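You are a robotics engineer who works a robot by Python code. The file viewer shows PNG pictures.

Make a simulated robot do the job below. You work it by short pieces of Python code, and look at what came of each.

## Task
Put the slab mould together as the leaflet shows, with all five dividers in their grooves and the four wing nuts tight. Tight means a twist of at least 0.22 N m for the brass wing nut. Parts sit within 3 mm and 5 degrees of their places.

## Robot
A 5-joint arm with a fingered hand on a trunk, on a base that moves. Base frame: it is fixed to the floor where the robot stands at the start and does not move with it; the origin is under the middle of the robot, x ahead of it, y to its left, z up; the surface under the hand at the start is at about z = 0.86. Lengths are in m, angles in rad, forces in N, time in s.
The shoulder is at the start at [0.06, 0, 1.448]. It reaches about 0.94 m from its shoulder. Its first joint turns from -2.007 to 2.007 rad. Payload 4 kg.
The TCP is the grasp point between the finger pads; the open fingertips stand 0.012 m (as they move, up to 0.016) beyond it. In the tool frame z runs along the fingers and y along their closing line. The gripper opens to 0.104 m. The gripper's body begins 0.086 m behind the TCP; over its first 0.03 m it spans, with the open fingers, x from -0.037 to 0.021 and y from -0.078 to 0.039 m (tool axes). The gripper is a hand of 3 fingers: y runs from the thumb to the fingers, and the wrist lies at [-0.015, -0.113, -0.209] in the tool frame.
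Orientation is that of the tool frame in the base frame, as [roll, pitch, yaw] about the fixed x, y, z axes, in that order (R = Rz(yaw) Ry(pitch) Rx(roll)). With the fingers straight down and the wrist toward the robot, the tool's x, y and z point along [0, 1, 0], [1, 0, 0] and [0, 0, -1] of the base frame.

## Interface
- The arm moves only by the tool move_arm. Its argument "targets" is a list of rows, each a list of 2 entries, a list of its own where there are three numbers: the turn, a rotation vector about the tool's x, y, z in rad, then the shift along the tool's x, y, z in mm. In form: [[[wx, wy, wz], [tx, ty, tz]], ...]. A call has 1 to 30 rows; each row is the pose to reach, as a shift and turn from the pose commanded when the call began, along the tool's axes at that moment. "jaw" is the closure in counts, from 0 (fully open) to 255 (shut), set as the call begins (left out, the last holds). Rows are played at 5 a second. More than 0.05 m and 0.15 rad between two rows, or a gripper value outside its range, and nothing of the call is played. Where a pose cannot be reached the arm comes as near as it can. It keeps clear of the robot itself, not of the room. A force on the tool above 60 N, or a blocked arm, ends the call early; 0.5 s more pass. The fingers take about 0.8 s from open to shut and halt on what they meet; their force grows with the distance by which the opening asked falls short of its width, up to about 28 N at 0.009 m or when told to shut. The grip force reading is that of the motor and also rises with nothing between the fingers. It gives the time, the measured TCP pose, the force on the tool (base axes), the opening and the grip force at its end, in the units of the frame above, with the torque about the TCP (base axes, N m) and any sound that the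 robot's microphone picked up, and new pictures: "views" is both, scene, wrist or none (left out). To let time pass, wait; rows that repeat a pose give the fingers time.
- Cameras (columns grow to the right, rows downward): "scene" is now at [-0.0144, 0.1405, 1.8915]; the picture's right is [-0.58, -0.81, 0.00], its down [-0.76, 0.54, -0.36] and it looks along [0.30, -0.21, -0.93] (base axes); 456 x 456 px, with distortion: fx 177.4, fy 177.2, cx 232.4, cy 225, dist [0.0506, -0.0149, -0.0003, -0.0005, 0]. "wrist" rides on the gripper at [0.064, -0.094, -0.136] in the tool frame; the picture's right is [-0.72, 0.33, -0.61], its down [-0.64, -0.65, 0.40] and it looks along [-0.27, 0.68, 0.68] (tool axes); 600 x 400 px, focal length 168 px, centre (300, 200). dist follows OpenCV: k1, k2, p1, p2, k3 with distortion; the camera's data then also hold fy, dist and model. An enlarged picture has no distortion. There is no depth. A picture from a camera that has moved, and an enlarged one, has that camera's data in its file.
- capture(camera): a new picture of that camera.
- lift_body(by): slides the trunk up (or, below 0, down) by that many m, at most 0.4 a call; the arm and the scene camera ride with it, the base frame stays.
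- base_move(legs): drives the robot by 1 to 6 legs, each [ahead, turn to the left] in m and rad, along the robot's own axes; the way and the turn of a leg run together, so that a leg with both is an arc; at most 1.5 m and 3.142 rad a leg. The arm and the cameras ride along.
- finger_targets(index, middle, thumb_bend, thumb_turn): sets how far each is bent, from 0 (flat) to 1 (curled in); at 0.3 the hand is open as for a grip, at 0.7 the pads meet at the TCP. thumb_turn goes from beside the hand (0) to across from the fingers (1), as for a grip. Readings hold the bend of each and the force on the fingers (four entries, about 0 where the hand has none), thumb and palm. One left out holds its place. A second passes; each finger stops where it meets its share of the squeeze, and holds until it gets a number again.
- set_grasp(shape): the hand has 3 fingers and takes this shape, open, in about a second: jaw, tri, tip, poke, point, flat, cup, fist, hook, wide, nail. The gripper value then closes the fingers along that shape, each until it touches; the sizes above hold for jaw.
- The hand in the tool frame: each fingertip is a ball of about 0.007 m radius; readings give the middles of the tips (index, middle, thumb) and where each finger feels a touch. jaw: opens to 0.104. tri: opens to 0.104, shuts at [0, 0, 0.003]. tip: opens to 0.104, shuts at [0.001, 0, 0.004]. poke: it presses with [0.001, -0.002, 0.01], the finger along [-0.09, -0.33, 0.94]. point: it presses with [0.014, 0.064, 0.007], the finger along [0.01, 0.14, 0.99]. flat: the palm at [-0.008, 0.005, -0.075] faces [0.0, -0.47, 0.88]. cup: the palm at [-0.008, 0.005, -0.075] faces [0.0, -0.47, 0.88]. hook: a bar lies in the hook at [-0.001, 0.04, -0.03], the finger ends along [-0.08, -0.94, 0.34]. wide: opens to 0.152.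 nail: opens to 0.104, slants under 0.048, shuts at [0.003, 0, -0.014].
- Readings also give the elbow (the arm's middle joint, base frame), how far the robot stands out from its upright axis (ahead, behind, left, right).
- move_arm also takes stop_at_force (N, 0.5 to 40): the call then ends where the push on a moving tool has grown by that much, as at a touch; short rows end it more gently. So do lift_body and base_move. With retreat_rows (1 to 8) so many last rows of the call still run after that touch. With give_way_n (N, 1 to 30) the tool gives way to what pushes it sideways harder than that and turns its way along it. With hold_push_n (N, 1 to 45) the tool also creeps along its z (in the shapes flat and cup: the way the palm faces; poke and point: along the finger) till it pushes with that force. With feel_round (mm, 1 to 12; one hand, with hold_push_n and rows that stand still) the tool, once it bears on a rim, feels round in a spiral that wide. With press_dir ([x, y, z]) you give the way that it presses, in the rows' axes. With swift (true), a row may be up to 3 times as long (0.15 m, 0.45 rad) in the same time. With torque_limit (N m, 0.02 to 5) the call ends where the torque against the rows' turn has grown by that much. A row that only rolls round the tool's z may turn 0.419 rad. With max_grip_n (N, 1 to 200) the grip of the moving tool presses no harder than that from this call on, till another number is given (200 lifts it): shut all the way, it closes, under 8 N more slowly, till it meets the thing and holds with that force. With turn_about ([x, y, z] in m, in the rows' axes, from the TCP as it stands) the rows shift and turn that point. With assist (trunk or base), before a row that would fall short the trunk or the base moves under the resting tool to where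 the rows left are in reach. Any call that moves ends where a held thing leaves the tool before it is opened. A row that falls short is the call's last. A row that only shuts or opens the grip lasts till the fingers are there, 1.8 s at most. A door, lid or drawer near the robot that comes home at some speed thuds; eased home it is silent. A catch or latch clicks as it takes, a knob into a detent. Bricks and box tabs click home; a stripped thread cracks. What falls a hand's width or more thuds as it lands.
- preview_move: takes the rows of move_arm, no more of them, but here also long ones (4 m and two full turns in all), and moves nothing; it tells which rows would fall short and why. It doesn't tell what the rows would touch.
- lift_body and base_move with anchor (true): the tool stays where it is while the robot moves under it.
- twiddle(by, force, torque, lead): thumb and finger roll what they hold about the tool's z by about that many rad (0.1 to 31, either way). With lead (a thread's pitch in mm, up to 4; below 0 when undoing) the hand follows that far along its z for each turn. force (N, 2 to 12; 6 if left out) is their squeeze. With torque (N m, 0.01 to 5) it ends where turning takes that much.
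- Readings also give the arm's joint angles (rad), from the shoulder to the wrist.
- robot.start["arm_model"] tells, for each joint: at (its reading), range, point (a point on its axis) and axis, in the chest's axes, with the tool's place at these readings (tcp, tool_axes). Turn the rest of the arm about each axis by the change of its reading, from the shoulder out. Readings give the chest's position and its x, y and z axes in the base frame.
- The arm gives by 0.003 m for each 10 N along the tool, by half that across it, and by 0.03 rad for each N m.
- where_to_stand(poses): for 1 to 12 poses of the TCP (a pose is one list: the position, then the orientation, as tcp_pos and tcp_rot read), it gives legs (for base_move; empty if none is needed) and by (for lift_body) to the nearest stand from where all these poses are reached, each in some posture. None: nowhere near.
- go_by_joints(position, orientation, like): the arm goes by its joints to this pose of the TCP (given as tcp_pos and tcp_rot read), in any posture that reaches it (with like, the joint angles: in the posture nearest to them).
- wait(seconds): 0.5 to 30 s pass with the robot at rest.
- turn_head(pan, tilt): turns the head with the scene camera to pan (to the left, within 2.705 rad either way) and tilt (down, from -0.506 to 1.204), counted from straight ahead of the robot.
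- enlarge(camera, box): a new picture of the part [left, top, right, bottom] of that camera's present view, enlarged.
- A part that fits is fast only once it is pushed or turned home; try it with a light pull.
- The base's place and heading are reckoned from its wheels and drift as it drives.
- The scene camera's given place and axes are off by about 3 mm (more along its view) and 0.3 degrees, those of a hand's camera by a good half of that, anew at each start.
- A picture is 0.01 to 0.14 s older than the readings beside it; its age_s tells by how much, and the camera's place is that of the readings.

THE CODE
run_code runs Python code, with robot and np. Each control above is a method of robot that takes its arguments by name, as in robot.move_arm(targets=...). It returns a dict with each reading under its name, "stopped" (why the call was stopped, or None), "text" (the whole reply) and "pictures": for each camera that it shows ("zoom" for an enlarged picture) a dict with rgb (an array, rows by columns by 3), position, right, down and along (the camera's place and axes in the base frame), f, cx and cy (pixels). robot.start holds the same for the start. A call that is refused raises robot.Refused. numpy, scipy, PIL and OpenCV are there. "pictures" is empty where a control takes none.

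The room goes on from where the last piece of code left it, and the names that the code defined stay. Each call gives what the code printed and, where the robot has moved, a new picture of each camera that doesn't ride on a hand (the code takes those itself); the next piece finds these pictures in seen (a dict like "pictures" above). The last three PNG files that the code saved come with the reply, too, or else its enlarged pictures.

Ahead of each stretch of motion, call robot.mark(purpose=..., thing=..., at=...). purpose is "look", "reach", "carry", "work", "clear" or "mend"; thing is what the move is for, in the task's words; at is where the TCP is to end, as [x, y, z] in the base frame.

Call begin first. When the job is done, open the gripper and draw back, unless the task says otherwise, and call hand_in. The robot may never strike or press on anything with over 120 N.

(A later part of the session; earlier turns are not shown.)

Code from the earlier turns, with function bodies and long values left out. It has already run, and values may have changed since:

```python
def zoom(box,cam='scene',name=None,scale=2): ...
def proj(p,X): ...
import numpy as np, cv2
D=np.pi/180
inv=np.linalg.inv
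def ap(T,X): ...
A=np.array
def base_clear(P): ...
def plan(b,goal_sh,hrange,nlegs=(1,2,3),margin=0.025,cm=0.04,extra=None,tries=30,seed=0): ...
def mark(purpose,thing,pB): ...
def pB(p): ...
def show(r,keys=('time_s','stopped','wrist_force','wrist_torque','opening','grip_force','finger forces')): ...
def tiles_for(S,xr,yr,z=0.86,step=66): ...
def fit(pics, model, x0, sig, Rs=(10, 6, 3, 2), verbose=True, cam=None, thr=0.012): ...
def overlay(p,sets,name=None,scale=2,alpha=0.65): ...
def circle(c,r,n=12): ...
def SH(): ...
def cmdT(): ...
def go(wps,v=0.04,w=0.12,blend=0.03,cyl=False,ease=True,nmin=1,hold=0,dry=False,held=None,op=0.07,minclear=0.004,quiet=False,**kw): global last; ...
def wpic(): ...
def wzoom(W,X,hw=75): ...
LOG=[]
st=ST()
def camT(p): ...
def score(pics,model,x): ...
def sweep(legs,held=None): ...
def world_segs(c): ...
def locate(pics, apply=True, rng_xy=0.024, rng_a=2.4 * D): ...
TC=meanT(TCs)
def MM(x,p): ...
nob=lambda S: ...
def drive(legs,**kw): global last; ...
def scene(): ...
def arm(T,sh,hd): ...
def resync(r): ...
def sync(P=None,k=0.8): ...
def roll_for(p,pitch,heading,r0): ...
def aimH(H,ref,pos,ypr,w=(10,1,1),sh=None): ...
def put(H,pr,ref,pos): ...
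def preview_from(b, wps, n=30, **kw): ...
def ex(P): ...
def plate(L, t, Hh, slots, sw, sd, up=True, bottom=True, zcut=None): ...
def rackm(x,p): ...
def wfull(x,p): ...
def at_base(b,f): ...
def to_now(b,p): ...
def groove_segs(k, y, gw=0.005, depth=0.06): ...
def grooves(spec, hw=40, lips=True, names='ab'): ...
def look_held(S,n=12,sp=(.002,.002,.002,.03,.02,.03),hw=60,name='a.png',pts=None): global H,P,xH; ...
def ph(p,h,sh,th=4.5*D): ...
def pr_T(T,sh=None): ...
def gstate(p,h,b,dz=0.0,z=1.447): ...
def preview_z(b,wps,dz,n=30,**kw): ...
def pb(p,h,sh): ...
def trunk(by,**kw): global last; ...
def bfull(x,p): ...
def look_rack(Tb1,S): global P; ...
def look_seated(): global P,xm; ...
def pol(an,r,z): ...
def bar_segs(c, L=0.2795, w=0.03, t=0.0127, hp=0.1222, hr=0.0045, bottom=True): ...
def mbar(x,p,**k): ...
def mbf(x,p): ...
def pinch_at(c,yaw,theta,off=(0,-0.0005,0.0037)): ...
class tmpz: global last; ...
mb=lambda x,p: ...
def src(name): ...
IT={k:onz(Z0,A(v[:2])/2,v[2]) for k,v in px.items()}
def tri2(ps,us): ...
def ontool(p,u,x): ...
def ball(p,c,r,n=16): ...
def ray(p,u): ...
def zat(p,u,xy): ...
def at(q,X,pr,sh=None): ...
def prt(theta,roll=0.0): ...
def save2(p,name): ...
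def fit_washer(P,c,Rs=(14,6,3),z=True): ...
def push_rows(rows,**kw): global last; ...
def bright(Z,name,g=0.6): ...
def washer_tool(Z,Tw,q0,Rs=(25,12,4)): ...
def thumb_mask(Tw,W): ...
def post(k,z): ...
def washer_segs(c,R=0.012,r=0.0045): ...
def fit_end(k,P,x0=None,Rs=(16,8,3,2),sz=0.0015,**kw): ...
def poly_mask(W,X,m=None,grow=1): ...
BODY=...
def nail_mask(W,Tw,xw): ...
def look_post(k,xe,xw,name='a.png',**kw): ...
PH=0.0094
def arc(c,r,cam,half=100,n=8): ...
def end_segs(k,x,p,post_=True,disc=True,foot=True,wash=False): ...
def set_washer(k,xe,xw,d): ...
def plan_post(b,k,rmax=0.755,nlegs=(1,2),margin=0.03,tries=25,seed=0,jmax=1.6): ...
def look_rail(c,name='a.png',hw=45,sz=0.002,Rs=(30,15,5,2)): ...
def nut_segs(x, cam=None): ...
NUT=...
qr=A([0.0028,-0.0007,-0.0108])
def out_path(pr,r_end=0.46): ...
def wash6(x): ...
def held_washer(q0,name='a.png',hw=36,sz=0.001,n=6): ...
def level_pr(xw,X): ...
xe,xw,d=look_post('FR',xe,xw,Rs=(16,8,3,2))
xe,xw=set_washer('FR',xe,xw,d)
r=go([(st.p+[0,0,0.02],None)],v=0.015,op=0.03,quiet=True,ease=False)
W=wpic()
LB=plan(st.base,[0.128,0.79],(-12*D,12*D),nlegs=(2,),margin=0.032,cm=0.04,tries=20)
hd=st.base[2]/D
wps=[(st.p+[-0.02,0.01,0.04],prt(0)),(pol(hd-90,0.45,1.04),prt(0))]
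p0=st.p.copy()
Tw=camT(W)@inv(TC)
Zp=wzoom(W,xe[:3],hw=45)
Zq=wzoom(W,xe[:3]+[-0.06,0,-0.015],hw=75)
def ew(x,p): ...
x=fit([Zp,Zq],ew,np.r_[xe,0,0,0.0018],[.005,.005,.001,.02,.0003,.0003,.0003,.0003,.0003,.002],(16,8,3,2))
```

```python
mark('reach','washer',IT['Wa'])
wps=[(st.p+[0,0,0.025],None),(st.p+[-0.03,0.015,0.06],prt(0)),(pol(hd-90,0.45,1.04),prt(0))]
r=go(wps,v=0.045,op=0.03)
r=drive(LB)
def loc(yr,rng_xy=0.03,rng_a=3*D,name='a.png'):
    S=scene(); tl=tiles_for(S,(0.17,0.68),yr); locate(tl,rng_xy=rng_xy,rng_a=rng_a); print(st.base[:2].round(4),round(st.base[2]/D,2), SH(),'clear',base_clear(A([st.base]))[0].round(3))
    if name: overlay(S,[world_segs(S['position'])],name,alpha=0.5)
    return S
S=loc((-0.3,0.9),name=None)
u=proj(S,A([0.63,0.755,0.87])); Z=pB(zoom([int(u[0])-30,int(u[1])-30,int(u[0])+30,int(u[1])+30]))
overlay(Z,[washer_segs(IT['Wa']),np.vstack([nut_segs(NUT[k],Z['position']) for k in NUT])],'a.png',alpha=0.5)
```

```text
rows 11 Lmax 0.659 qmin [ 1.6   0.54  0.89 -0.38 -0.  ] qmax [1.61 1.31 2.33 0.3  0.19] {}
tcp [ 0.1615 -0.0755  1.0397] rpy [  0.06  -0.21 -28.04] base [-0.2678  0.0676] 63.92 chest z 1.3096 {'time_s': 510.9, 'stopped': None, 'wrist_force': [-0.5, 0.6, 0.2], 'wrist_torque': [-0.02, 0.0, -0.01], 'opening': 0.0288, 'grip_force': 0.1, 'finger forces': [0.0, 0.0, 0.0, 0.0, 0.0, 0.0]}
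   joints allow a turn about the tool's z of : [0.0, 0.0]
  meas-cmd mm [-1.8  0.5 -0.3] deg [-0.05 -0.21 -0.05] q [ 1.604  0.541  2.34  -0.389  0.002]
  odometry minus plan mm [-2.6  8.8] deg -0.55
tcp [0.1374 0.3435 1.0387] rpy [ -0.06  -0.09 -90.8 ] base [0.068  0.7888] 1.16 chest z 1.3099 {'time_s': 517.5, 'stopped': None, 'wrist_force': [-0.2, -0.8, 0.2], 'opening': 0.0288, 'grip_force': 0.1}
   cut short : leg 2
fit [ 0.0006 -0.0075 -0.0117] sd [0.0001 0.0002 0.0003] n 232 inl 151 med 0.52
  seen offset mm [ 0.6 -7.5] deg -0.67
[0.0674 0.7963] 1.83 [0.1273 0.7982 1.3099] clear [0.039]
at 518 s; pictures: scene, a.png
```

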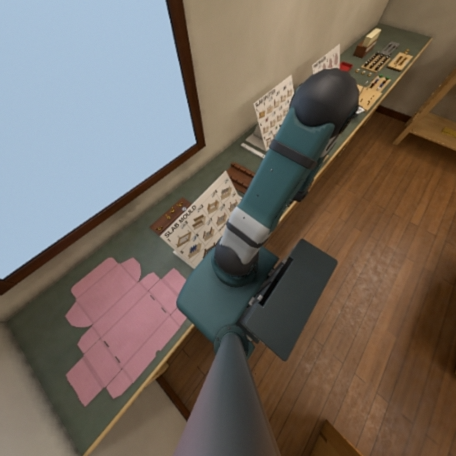

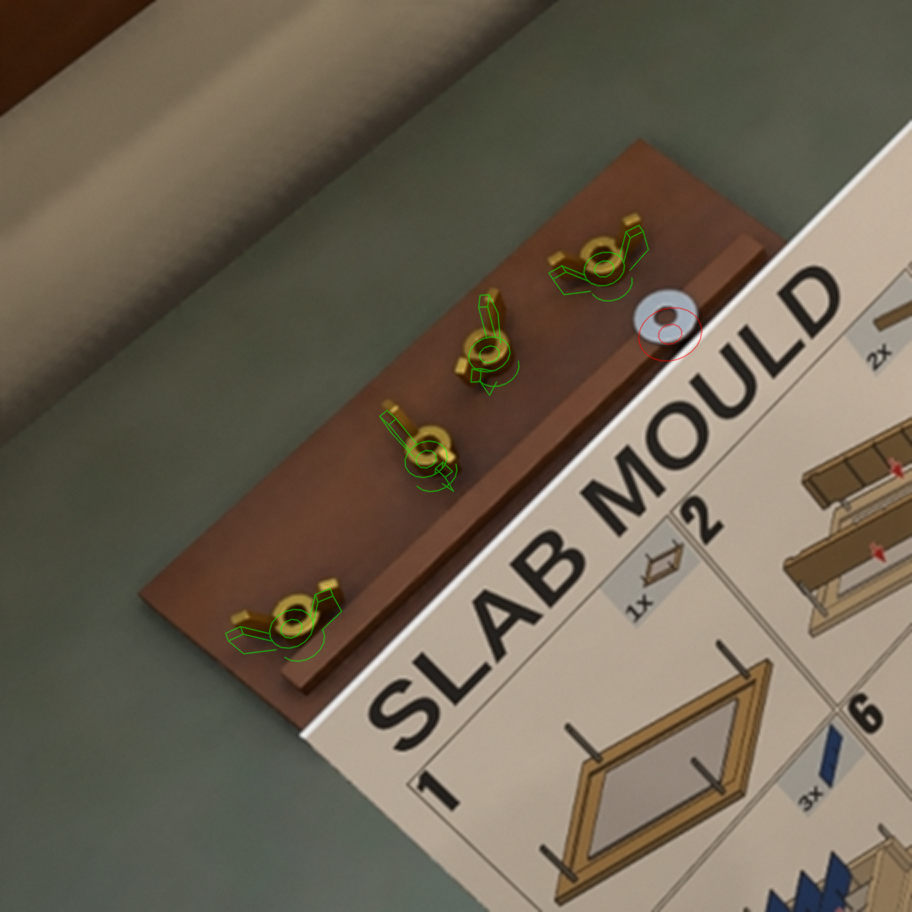

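```python
sh=SH(); pg,pr=at(qr,IT['Wa']+[0.002,-0.001,0.001],prt(-3))
def in_path(pg,pr,off=(0.008,0,0.024)): return [(pol(-62,0.54,1.04),prt(-1)),(pol(-42,0.58,1.02),pr),(pol(-26,0.55,0.975),pr),(pg+[off[0]+0.012,-0.008,off[2]+0.03],pr),(pg+off,pr)]
r=go(in_path(pg,pr,(0.005,0,0.024)),v=0.045,cyl=True,op=0.03,blend=0.02,jaw=192,minclear=-0.005)
c,W,Tw=look_rail(IT['Wa']+[0.002,-0.001,0.001],Rs=(45,25,10,4,2))
```

```text
rows 19 Lmax 0.481 qmin [ 0.3   0.55  1.83 -0.44 -0.  ] qmax [ 1.57  1.04  2.31 -0.08  0.  ] {'mould leaflet': 0.011, 'wall': 0.085, 'frame': 0.083}
tcp [0.617  0.6785 0.89  ] rpy [  0.11   2.61 -15.64] base [0.0671 0.7965] 1.83 chest z 1.3099 {'time_s': 521.8, 'stopped': None, 'wrist_force': [0.1, 0.1, 0.6], 'wrist_torque': [0.05, 0.04, -0.01], 'opening': 0.025, 'grip_force': 0.0, 'finger forces': [0.0, 0.0, 0.0, 0.0, 0.0, 0.0]}
   joints allow a turn about the tool's z of : [0.0, 0.0]
  meas-cmd mm [ 0.7  1.2 -1. ] deg [ 0.01 -0.4  -0.04] q [ 0.302  1.038  1.953 -0.449  0.003]
fit [0.6164 0.6764 0.8795] sd [0.0006 0.0006 0.0013] n 12 inl 12 med 0.16
in hand [-0.0023 -0.0008  0.0126]
at 522 s; pictures: scene, a.png
```

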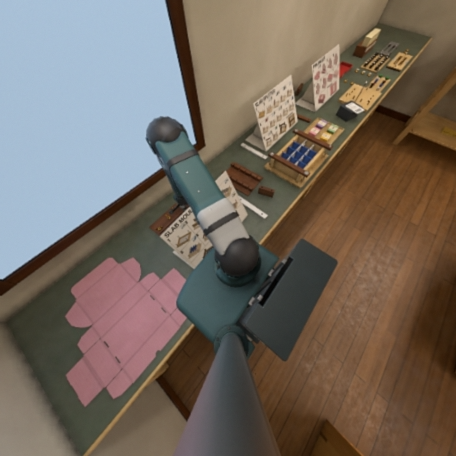

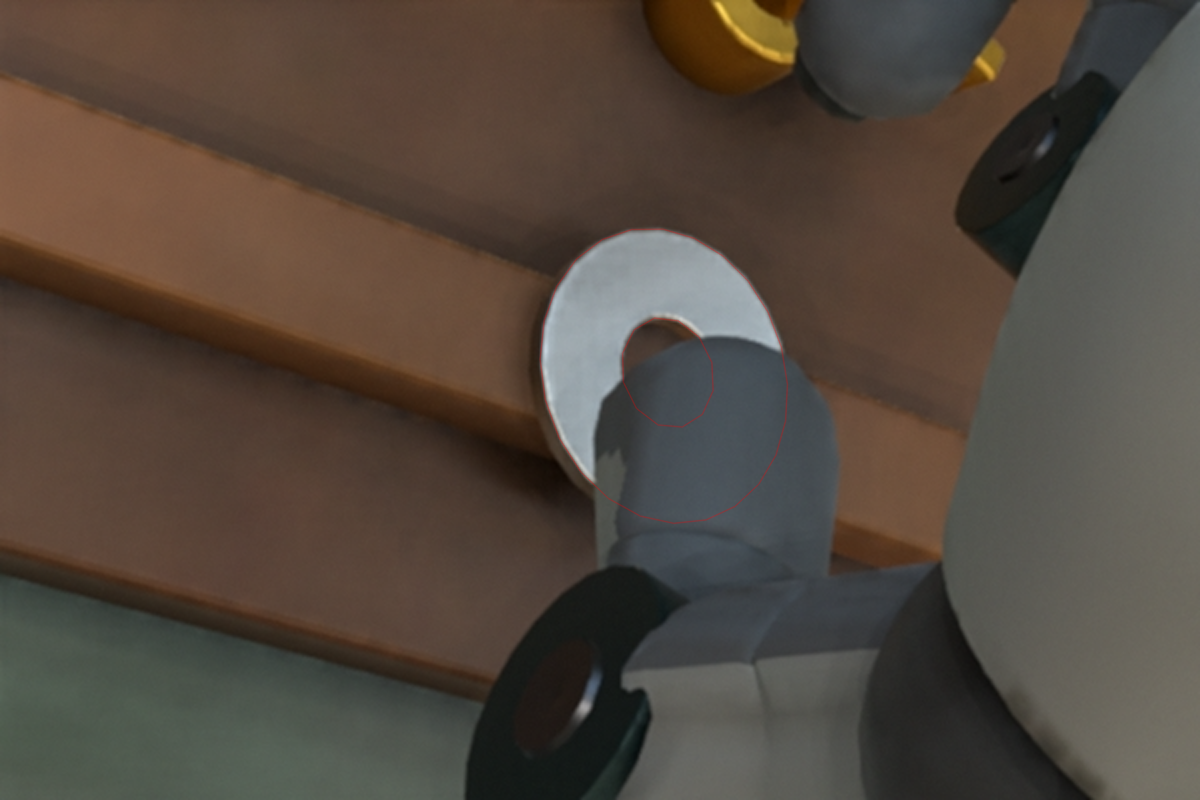

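```python
st.p=Tw[:3,3].copy()
qr=A([0.0028,-0.0007,-0.0100]); c2=c-[-0.0006,0.0006,0.001]
pg,pr=at(qr,c2,prt(0.3))
r=go([(pg+[0,0,0.011],pr),(pg,pr)],v=0.006,w=0.03,op=0.026,minclear=-0.012,blend=0.003)
c,W,Tw=look_rail(c,hw=38,sz=0.0015,Rs=(20,10,4,2)); q=ap(inv(Tw),c)
```

```text
rows 6 Lmax 0.455 qmin [ 0.3   1.04  1.94 -0.56 -0.  ] qmax [ 0.31  1.11  1.96 -0.46  0.  ] {'mould leaflet': -0.004, 'wall': 0.096}
tcp [0.6155 0.6717 0.8684] rpy [  0.    -0.61 -16.16] base [0.067  0.7975] 1.83 chest z 1.311 {'time_s': 523.5, 'stopped': None, 'wrist_force': [-0.2, 0.0, 3.8], 'wrist_torque': [-0.1, -0.1, 0.02], 'opening': 0.0252, 'grip_force': 0.1, 'finger forces': [4.5, 0.1, 0.0, 0.0, 0.1, 0.1]}
   touch : [[0.0049, 0.0289, -0.0099], None, None]
   joints allow a turn about the tool's z of : [0.0, 0.0]
  meas-cmd mm [-1.5 -1.2 -0.1] deg [-0.09 -0.29 -0.09] q [ 0.314  1.114  1.941 -0.569  0.002]
fit [0.6157 0.6764 0.8791] sd [0.0003 0.0003 0.0004] n 27 inl 27 med 0.15
in hand [ 0.0041 -0.0016 -0.0104]
at 524 s; pictures: scene, a.png
```

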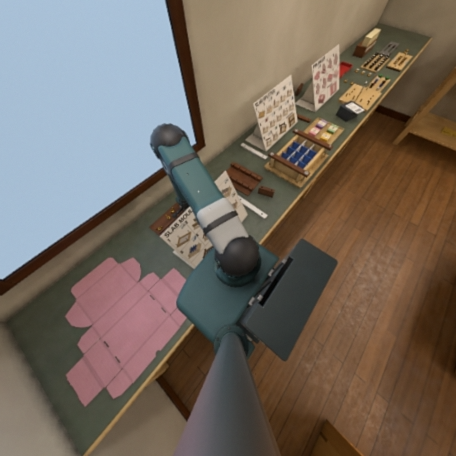

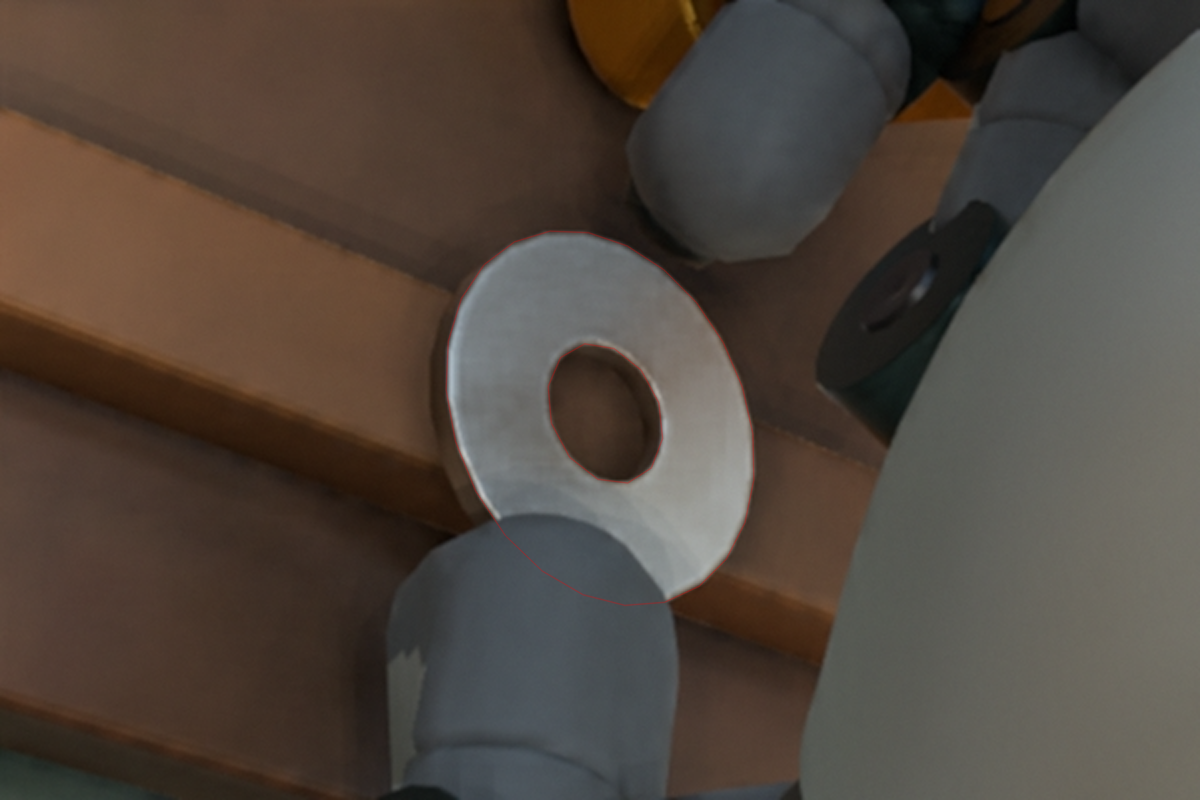

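```python
dv=cmdT()[:3,:3]@A([0.0012,-0.0008,0])+[0,0,0.0012]
r=go([(st.p+dv,None)],quiet=True,nmin=1); show(r)
r=go([(st.p,None)],jaw=255,max_grip_n=5,quiet=True); show(r)
mark('carry','washer',post('NR',0.09))
r=go([(st.p+[0.0,0,0.012],None),(st.p+[0.008,0,0.035],None)],v=0.01,op=0.026,minclear=-0.012,blend=0.005)
xw,W,Tw=held_washer(A([0.003,-0.0008,-0.0098,0,0]))
LNR=plan_post(st.base,'NR',margin=0.04,rmax=0.75)
sh=SH(); hd=st.base[2]/D
wps=[(A([st.p[0]+0.012,st.p[1]-0.02,0.95]),st.pr),(pol(-28,0.555,1.0),st.pr),(pol(-44,0.58,1.03),st.pr),(pol(-62,0.53,1.04),st.pr),(pol(hd-90,0.42,1.04),st.pr)]
go(wps,v=0.045,cyl=True,dry=True,op=0.02)
p0=st.p.copy(); st.p=wps[-1][0]; sweep(LNR); st.p=p0
```

```text
tcp [0.6161 0.6749 0.8688] rpy [  0.11  -0.61 -16.17] base [0.0672 0.7974] 1.83 chest z 1.3109 {'time_s': 524.1, 'stopped': None, 'wrist_force': [-0.5, 0.9, 3.0], 'wrist_torque': [-0.06, -0.07, -0.01], 'opening': 0.0251, 'grip_force': 0.1, 'finger forces': [3.1, 0.2, 0.0, 0.0, 0.1, 0.0]}
   touch : [[0.0035, 0.0298, -0.0098], None, None]
   joints allow a turn about the tool's z of : [0.0, 0.0]
tcp [0.6163 0.6748 0.869 ] rpy [  0.11  -0.49 -16.17] base [0.067  0.7974] 1.83 chest z 1.3109 {'time_s': 525.2, 'stopped': None, 'wrist_force': [-0.6, -0.1, 4.0], 'wrist_torque': [-0.03, 0.0, -0.01], 'opening': 0.0173, 'grip_force': 4.8, 'finger forces': [6.0, 0.1, 0.1, 0.1, 4.5, 0.0]}
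   mean force : [-0.13, 0.1, 2.95]
   touch : [[-0.0014, 0.011, -0.008], None, [0.0007, -0.0122, -0.0083]]
   joints allow a turn about the tool's z of : [0.0, 0.0]
rows 6 Lmax 0.452 qmin [ 0.31  1.01  1.95 -0.56 -0.  ] qmax [ 0.31  1.1   1.98 -0.5   0.  ] {'mould leaflet': -0.002, 'wall': 0.091}
tcp [0.6219 0.6741 0.9023] rpy [ -0.    -0.38 -15.71] base [0.0675 0.7974] 1.83 chest z 1.3109 {'time_s': 527.0, 'stopped': None, 'wrist_force': [1.1, 0.1, -0.4], 'wrist_torque': [0.03, 0.0, 0.02], 'opening': 0.0165, 'grip_force': 3.1, 'finger forces': [3.1, 0.0, 0.0, 0.0, 3.0, 0.0]}
   touch : [[-0.0011, 0.0108, -0.0088], None, [-0.0007, -0.0121, -0.007]]
   joints allow a turn about the tool's z of : [0.0, 0.0]
  meas-cmd mm [-2.6 -0.2 -2.4] deg [-0.02 -0.07 -0.02] q [ 0.307  1.016  1.983 -0.51  -0.002]
held [ 0.0023 -0.0016 -0.0094  0.0211 -0.0496] [11, 7, 21, 17, 6, 18]
NR legs [[-0.234, 1.205], [-0.44, -0.483]] end [-0.347  0.3  ] hd 43.2 clear 0.039 col 0.112 cost 5.9 r 0.750 j1 1.60
rows 19 Lmax 0.467 qmin [ 0.32  0.51  1.89 -0.47 -0.  ] qmax [ 1.61  0.97  2.43 -0.16  0.  ] {'mould leaflet': 0.016, 'wall': 0.083, 'frame': 0.079}
every row is in reach
fingertips at the last pose, as now bent (base frame): [[0.23, 0.298, 1.051], [0.235, 0.321, 1.092], [0.253, 0.321, 1.053]]
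sweep {'mould leaflet': 0.045, 'splitter leaflet': 0.46, 'mailer leaflet': 0.811, 'wall': 0.403, 'frame': 0.397} hand ends [-0.016  0.035  1.04 ]
at 527 s; pictures: scene, a.png
```

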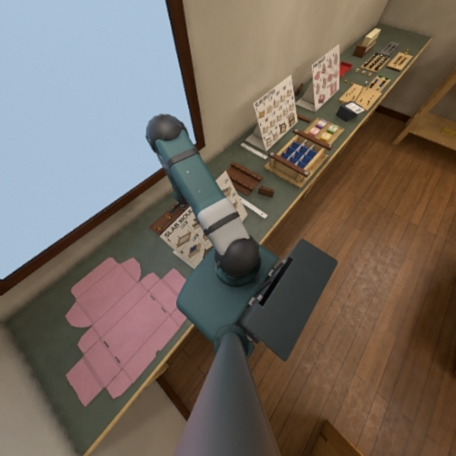

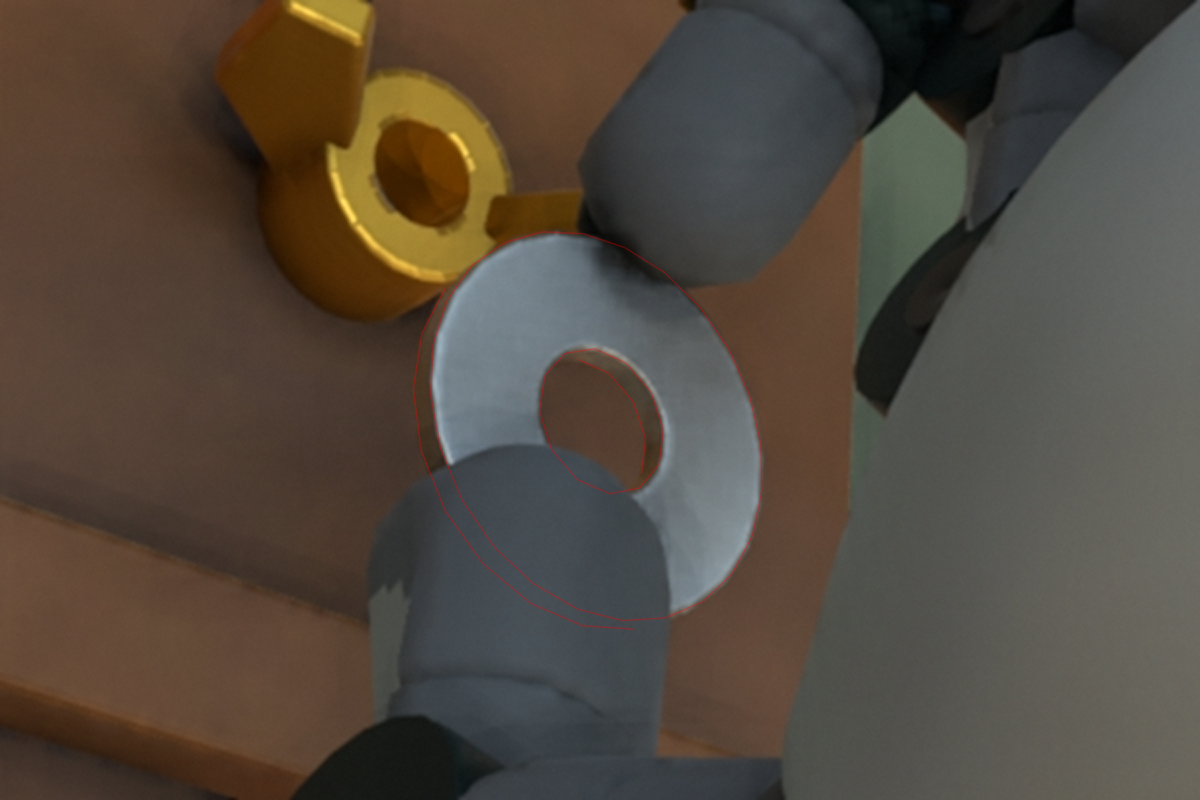

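```python
r=go(wps,v=0.045,cyl=True,op=0.02)
r=drive(LNR)
S=loc((-0.5,0.55),name=None)
xw,W,Tw=held_washer(xw,None)
pa,pra=at(xw[:3],post('NR',0.0948+0.015),prt(0.5))
r=go([(pa+[-0.015,0.012,0.03],pra),(pa,pra)],v=0.04,op=0.02)
xe,xw,d=look_post('NR',A([*post('NR',0.0948),0,0,0,PH]),xw,Rs=(30,16,8,3,2))
```

```text
rows 19 Lmax 0.467 qmin [ 0.32  0.51  1.89 -0.47 -0.  ] qmax [ 1.61  0.97  2.43 -0.16  0.  ] {'mould leaflet': 0.016, 'wall': 0.083, 'frame': 0.079}
tcp [0.1388 0.3795 1.0385] rpy [ -0.11  -0.38 -90.42] base [0.0675 0.7972] 1.83 chest z 1.3109 {'time_s': 531.4, 'stopped': None, 'wrist_force': [-0.1, -0.2, -0.4], 'wrist_torque': [-0.02, 0.0, 0.0], 'opening': 0.0164, 'grip_force': 2.8, 'finger forces': [3.1, 0.0, 0.1, 0.0, 3.1, 0.1]}
   touch : [[-0.0012, 0.0099, -0.0071], None, [0.0004, -0.0124, -0.0066]]
   joints allow a turn about the tool's z of : [0.0, 0.0]
  meas-cmd mm [-1.9  1.1 -1.5] deg [-0.08  0.12 -0.19] q [ 1.613  0.51   2.438 -0.461 -0.005]
  odometry minus plan mm [8.3 1. ] deg 0.29
tcp [-0.0187  0.0346  1.0391] rpy [ -0.    -0.32 -49.23] base [-0.3472  0.3001] 43.20 chest z 1.3099 {'time_s': 537.6, 'stopped': None, 'wrist_force': [-0.1, -0.7, 0.2], 'opening': 0.0159, 'grip_force': 2.8}
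   touch : [[-0.0012, 0.0103, -0.0073], None, [-0.0008, -0.011, -0.0069]]
fit [-0.0027 -0.0059  0.0089] sd [0.0002 0.0003 0.0004] n 300 inl 241 med 0.34
  seen offset mm [-2.7 -5.9] deg 0.51
[-0.3444  0.306 ] 42.69 [-0.3003  0.3467  1.3099] clear [0.228]
held [ 0.0025 -0.0016 -0.0093 -0.001  -0.1656] [14, 17, 14, 13, 13, 16]
rows 11 Lmax 0.650 qmin [ 1.61  0.53  0.96 -0.42 -0.  ] qmax [1.63 1.27 2.39 0.26 0.  ] {}
tcp [ 0.1872 -0.2254  0.9773] rpy [ -0.06  -0.21 -50.71] base [-0.3449  0.3049] 42.67 chest z 1.3092 {'time_s': 540.2, 'stopped': None, 'wrist_force': [1.5, -0.3, 0.0], 'wrist_torque': [-0.03, 0.0, 0.03], 'opening': 0.0149, 'grip_force': 3.0, 'finger forces': [3.3, 0.0, 0.1, 0.1, 3.3, 0.0]}
   touch : [[-0.0021, 0.0104, -0.0081], None, [-0.0008, -0.0113, -0.0068]]
   joints allow a turn about the tool's z of : [0.0, 0.0]
  meas-cmd mm [-5.7 -2.3 -1.2] deg [ 0.19  0.23 -0.44] q [1.628 1.269 0.965 0.257 0.002]
held [ 0.0023 -0.0017 -0.0091  0.009  -0.1204] [15, 11, 15, 15, 12, 14]
fit [ 0.196  -0.2236  0.9721 -0.0061 -0.0002  0.      0.0096] sd [0.0001 0.0002 0.0003 0.0007 0.0001 0.0001 0.0002] n 179 inl 171 med 0.16
post - washer mm [  7.2   1.1 -13.6]
at 540 s; pictures: scene, a.png
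```

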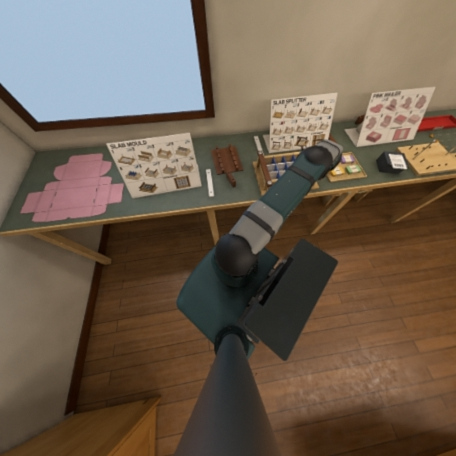

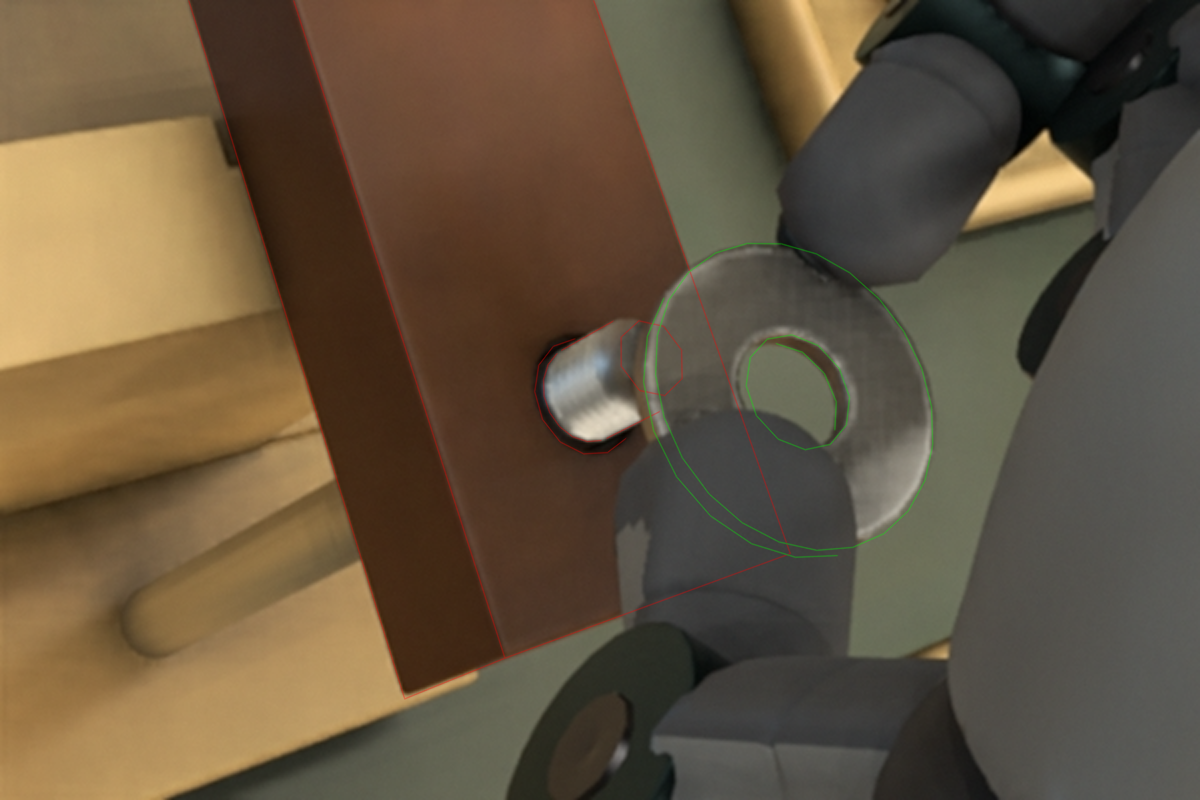

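```python
W=wpic(); Tw=camT(W)@inv(TC); Z=wzoom(W,ap(Tw,xw[:3]),hw=30); save2(Z,'b.png'); Z['mask']=thumb_mask(Tw,W)
m=lambda x,p:ap(Tw,wash6(x)); rng=np.random.default_rng(0); cc=[]
for i in range(16):
    x=fit([Z],m,A([0.003,-0.0012,-0.0084,0,-0.1])+rng.normal(size=5)*[.0005,.0006,.0004,.06,.08],[.002,.002,.001,.1,.1],(8,3,2),verbose=False); cc.append((score([Z],m,x),x))
cc.sort(key=lambda t:-t[0])
for s,x in cc[:5]: print(round(s,1),x.round(4))
overlay(Z,[m(cc[0][1],Z)],'a.png',alpha=0.35)
```

```text
19.9 [ 0.0019 -0.0007 -0.0075 -0.0259 -0.2274]
17.1 [ 0.0023 -0.0017 -0.0089 -0.0532 -0.1131]
16.0 [ 0.0018 -0.0008 -0.0079  0.0107 -0.1067]
15.6 [ 0.0021 -0.0012 -0.0084  0.0117 -0.097 ]
14.6 [ 0.0024 -0.001  -0.0078  0.0051 -0.1672]
at 540 s; pictures: b.png, a.png
```

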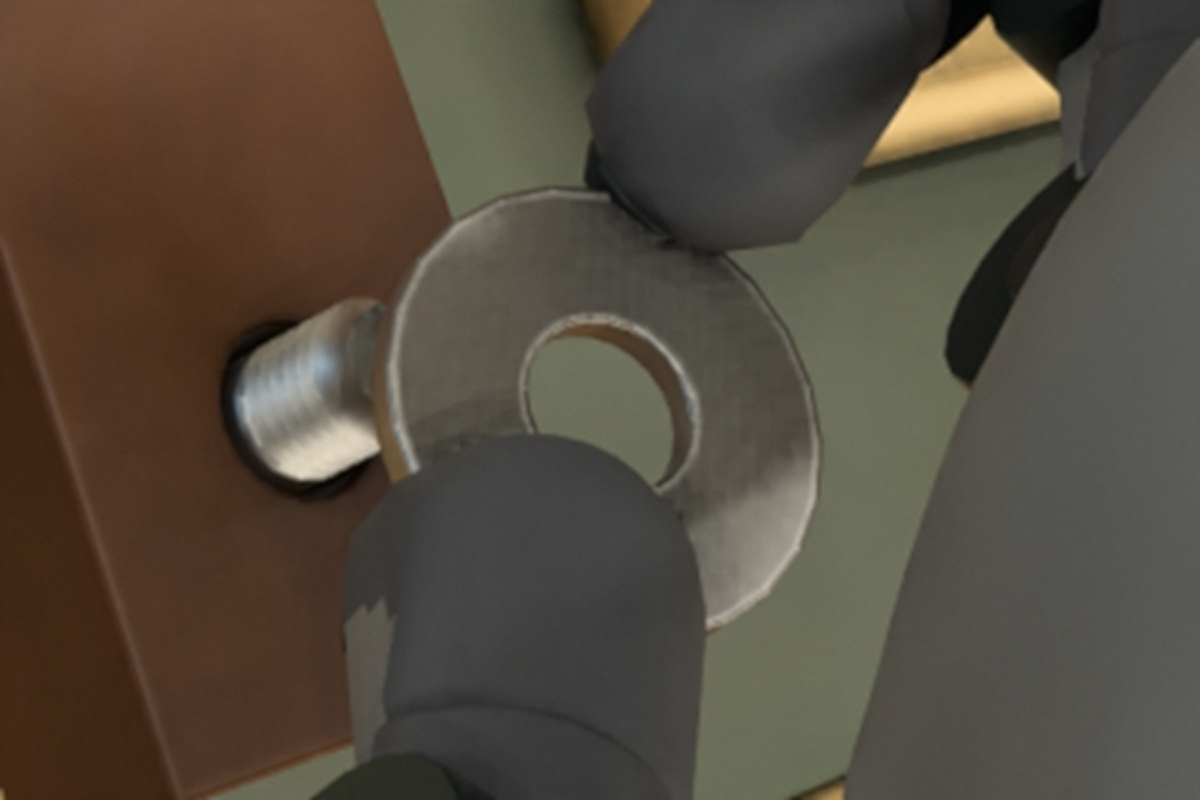

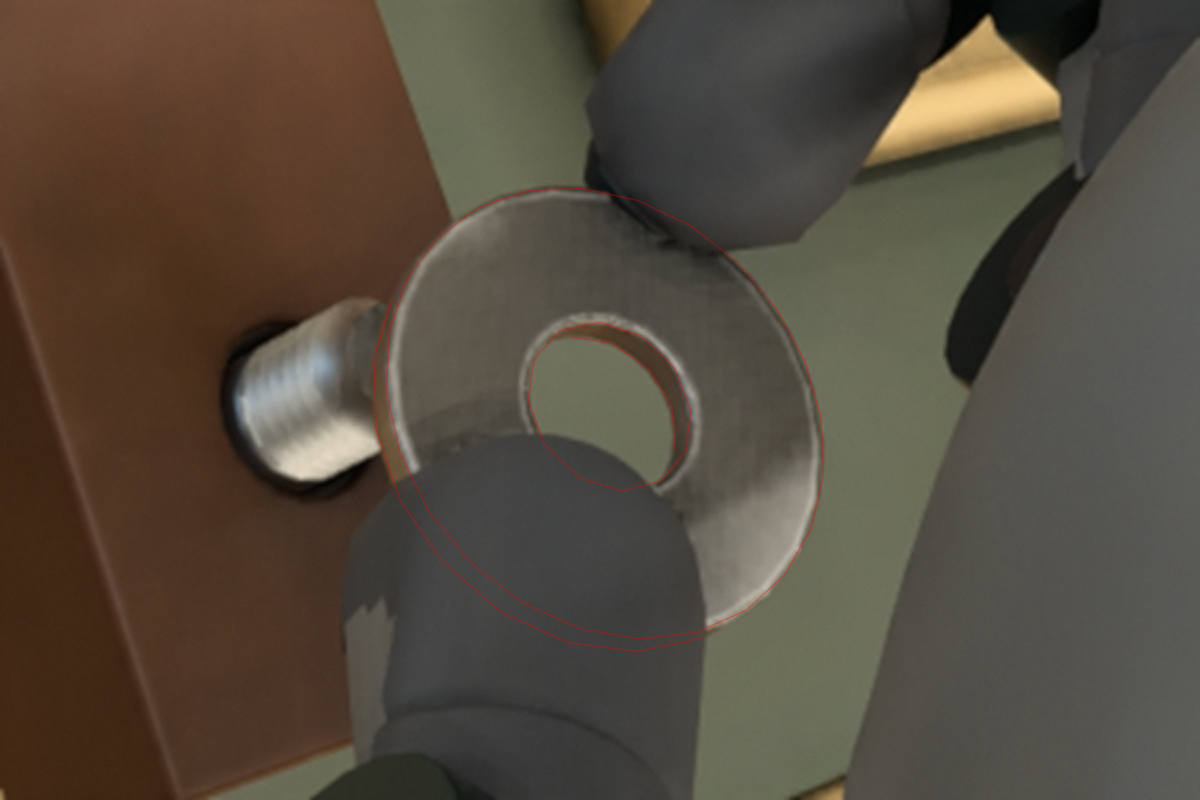

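```python
xw=cc[0][1]; d=xe[:3]-ap(Tw,xw[:3]); print(d)
X=ap(cmdT(),xw[:3])+[d[0],d[1],-0.003]
xl=xw.copy(); xl[3]=-0.015
pr=level_pr(xl,X); p,_=at(xw[:3],X,pr); print(pr)
r=go([(p,pr)],v=0.006,w=0.09,op=0.02)
xe,xw,d=look_post('NR',xe,xw,Rs=(16,8,3,2))
```

```text
[ 0.0068  0.002  -0.012 ]
[2.4768 0.374 ]
rows 6 Lmax 0.650 qmin [1.62 1.27 0.96 0.22 0.03] qmax [1.63 1.27 0.99 0.25 0.37] {}
tcp [ 0.1952 -0.223   0.9732] rpy [ 13.07   0.98 -68.01] base [-0.3449  0.3049] 42.67 chest z 1.3092 {'time_s': 541.8, 'stopped': None, 'wrist_force': [0.3, 0.2, -0.9], 'wrist_torque': [-0.03, -0.02, -0.02], 'opening': 0.0148, 'grip_force': 2.7, 'finger forces': [3.2, 0.1, 0.0, 0.0, 3.2, 0.0]}
   touch : [[-0.0024, 0.0108, -0.0069], None, [-0.0005, -0.0108, -0.0069]]
   joints allow a turn about the tool's z of : [0.0, 0.0]
  meas-cmd mm [-5.6 -3.1 -2.1] deg [ 0.13  0.01 -0.5 ] q [1.634 1.267 1.    0.211 0.375]
held [ 0.0019 -0.0006 -0.0073 -0.0163 -0.2611] [14, 14, 15, 13, 13, 13]
fit [ 0.1957 -0.2253  0.9731 -0.0121 -0.0002  0.      0.0095] sd [0.0004 0.0004 0.0005 0.0007 0.0004 0.0004 0.0005] n 151 inl 151 med 0.09
post - washer mm [ 0.6 -0.3 -8.6]
at 542 s; pictures: scene, a.png
```

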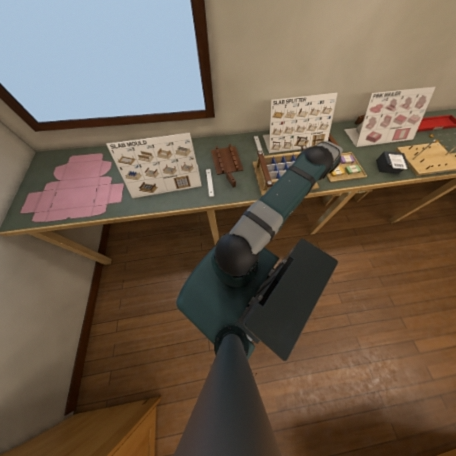

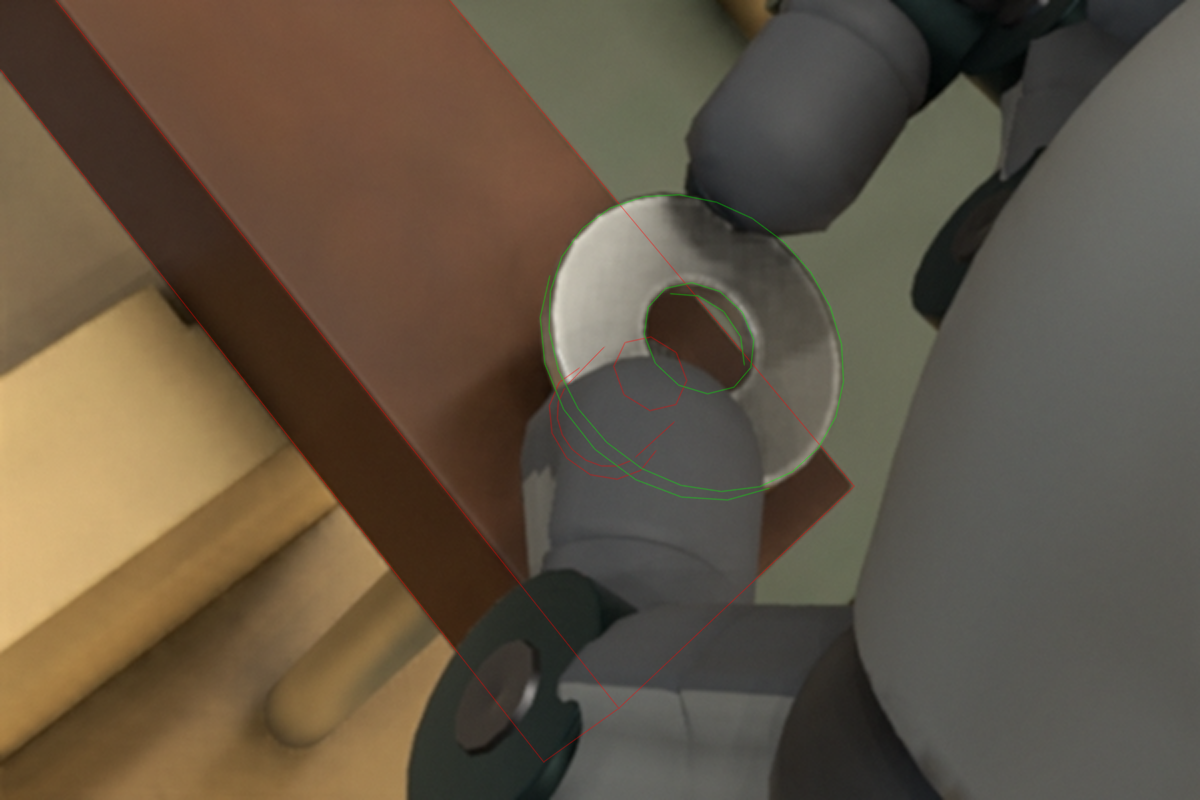

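```python
xe,xw=set_washer('NR',xe,xw,d)
```

```text
held [ 0.0017 -0.0003 -0.007  -0.0146 -0.2533] [14, 15, 15, 14, 14, 14]
fit [ 0.1964 -0.2244  0.9734 -0.006  -0.0002  0.      0.0095] sd [0.0001 0.0001 0.0002 0.0007 0.     0.     0.    ] n 149 inl 149 med 0.14
post - washer mm [ 0.6 -0.1 -2.6]
rows 7 Lmax 0.651 qmin [1.63 1.29 0.95 0.21 0.37] qmax [1.63 1.31 0.97 0.21 0.37] {}
tcp [ 0.1972 -0.2232  0.9586] rpy [ 13.06   0.87 -67.92] base [-0.3453  0.305 ] 42.67 chest z 1.3093 {'time_s': 544.4, 'stopped': None, 'wrist_force': [0.3, 0.6, 2.6], 'wrist_torque': [-0.02, -0.02, -0.01], 'opening': 0.0148, 'grip_force': 3.2, 'finger forces': [4.6, 0.0, 0.0, 0.0, 3.9, 0.1]}
   touch : [[0.0029, 0.0095, -0.0069], None, [-0.0011, -0.0122, -0.007]]
   joints allow a turn about the tool's z of : [0.0, 0.0]
  meas-cmd mm [-4.9 -2.9  1. ] deg [ 0.02 -0.03 -0.46] q [1.632 1.314 0.958 0.206 0.374]
went down 0.012148340207831176 of 0.010148340207831223
at 544 s; pictures: scene, a.png, b.png
```

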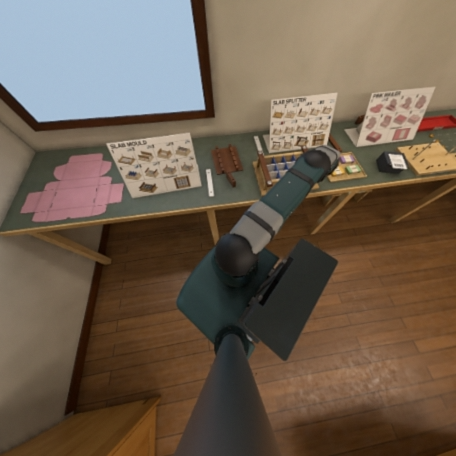

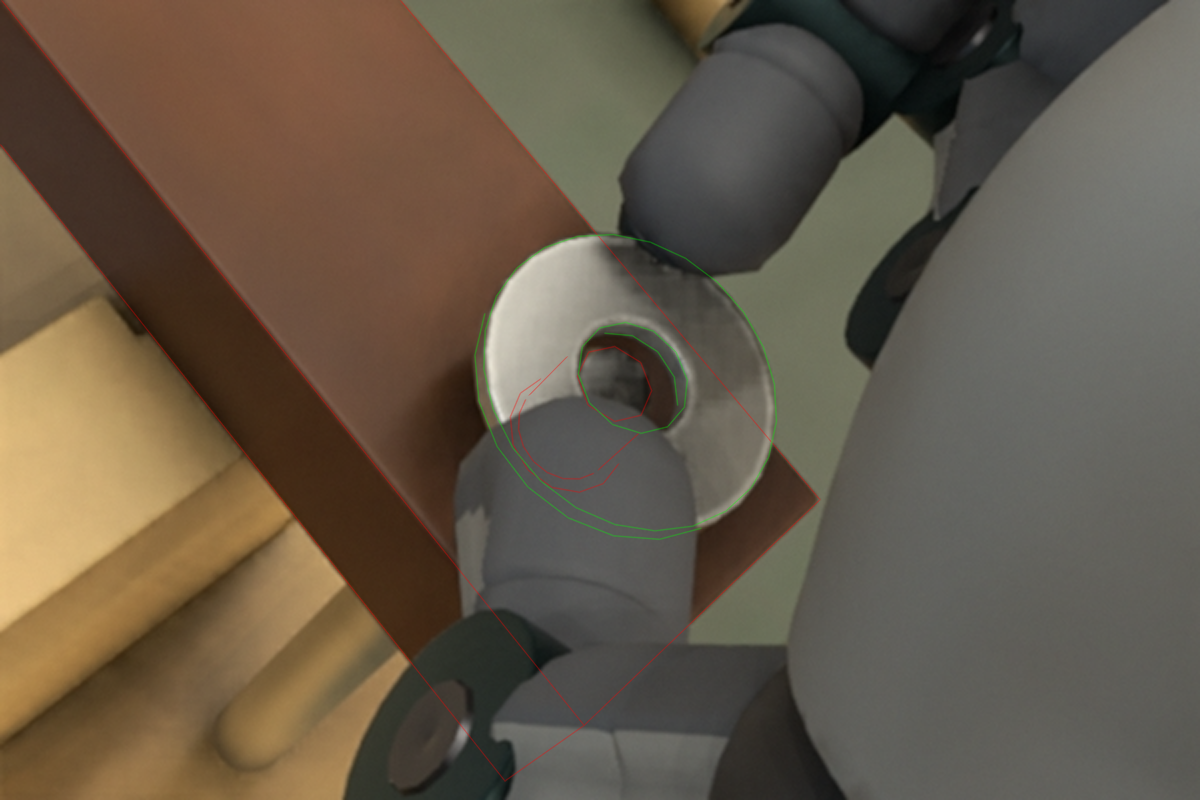

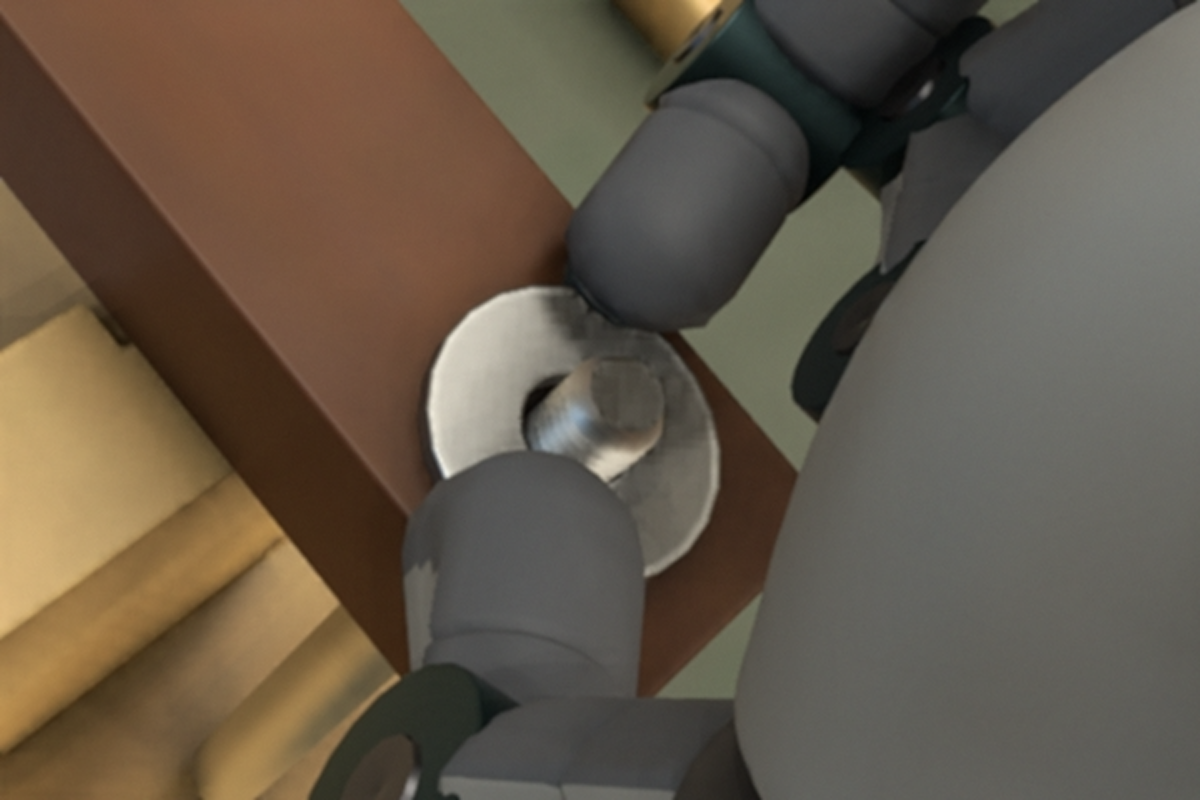

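```python
mark('clear','washer',st.p+[0,0,0.04])
r=go([(st.p+[0,0,0.0012],None)],jaw=185,quiet=True)
sync([wpic()],k=1.0)
sh=SH(); hd=st.base[2]/D
r=go([(st.p+[0,0,0.022],None)],v=0.02,op=0.03,quiet=True,ease=False); print(r['stopped'])
W=wpic(); Zp=wzoom(W,xe[:3],hw=45); save2(Zp,'a.png')
mark('reach','wing nut',NUT['N1'][:3])
wps=[(st.p+[-0.02,0.02,0.04],prt(0)),(pol(hd-90,0.42,1.04),prt(0))]
r=go(wps,v=0.045,op=0.03)
last=robot.set_grasp(shape='tip'); print(last['fingertips'])
LB=plan(st.base,[0.119,0.754],(-38*D,-28*D),nlegs=(2,),margin=0.03,cm=0.035,tries=20)
sweep(LB)
```

```text
sync mm [-5.  -3.4 -1.4]
None
rows 12 Lmax 0.642 qmin [ 1.61  0.5   1.02 -0.44 -0.  ] qmax [1.63 1.24 2.43 0.22 0.33] {}
tcp [-0.0166  0.0378  1.0402] rpy [ -0.06  -0.21 -49.22] base [-0.3452  0.3049] 42.67 chest z 1.3092 {'time_s': 548.9, 'stopped': None, 'wrist_force': [0.4, -0.3, 0.4], 'wrist_torque': [-0.02, 0.0, 0.01], 'opening': 0.0287, 'grip_force': 0.0, 'finger forces': [0.0, 0.0, 0.1, 0.1, 0.0, 0.0]}
   joints allow a turn about the tool's z of : [0.0, 0.0]
  meas-cmd mm [-1.1 -0.2  0.2] deg [-0.19 -0.09  0.15] q [ 1.606  0.504  2.435 -0.447 -0.002]
[[-0.0004, 0.0569, 0.0026], [-0.0088, -0.0032, -0.0488], [0.0008, -0.0583, 0.0021]]
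legs [[0.517, 0.519], [0.171, -1.846]] end [0.069 0.787] hd -33.3 clear 0.029 col 0.038 cost 6.9
sweep {'mould leaflet': 0.004, 'splitter leaflet': 0.457, 'mailer leaflet': 0.813, 'wall': 0.36, 'frame': 0.354} hand ends [-0.112  0.403  1.04 ]
at 550 s; pictures: scene, a.png
```

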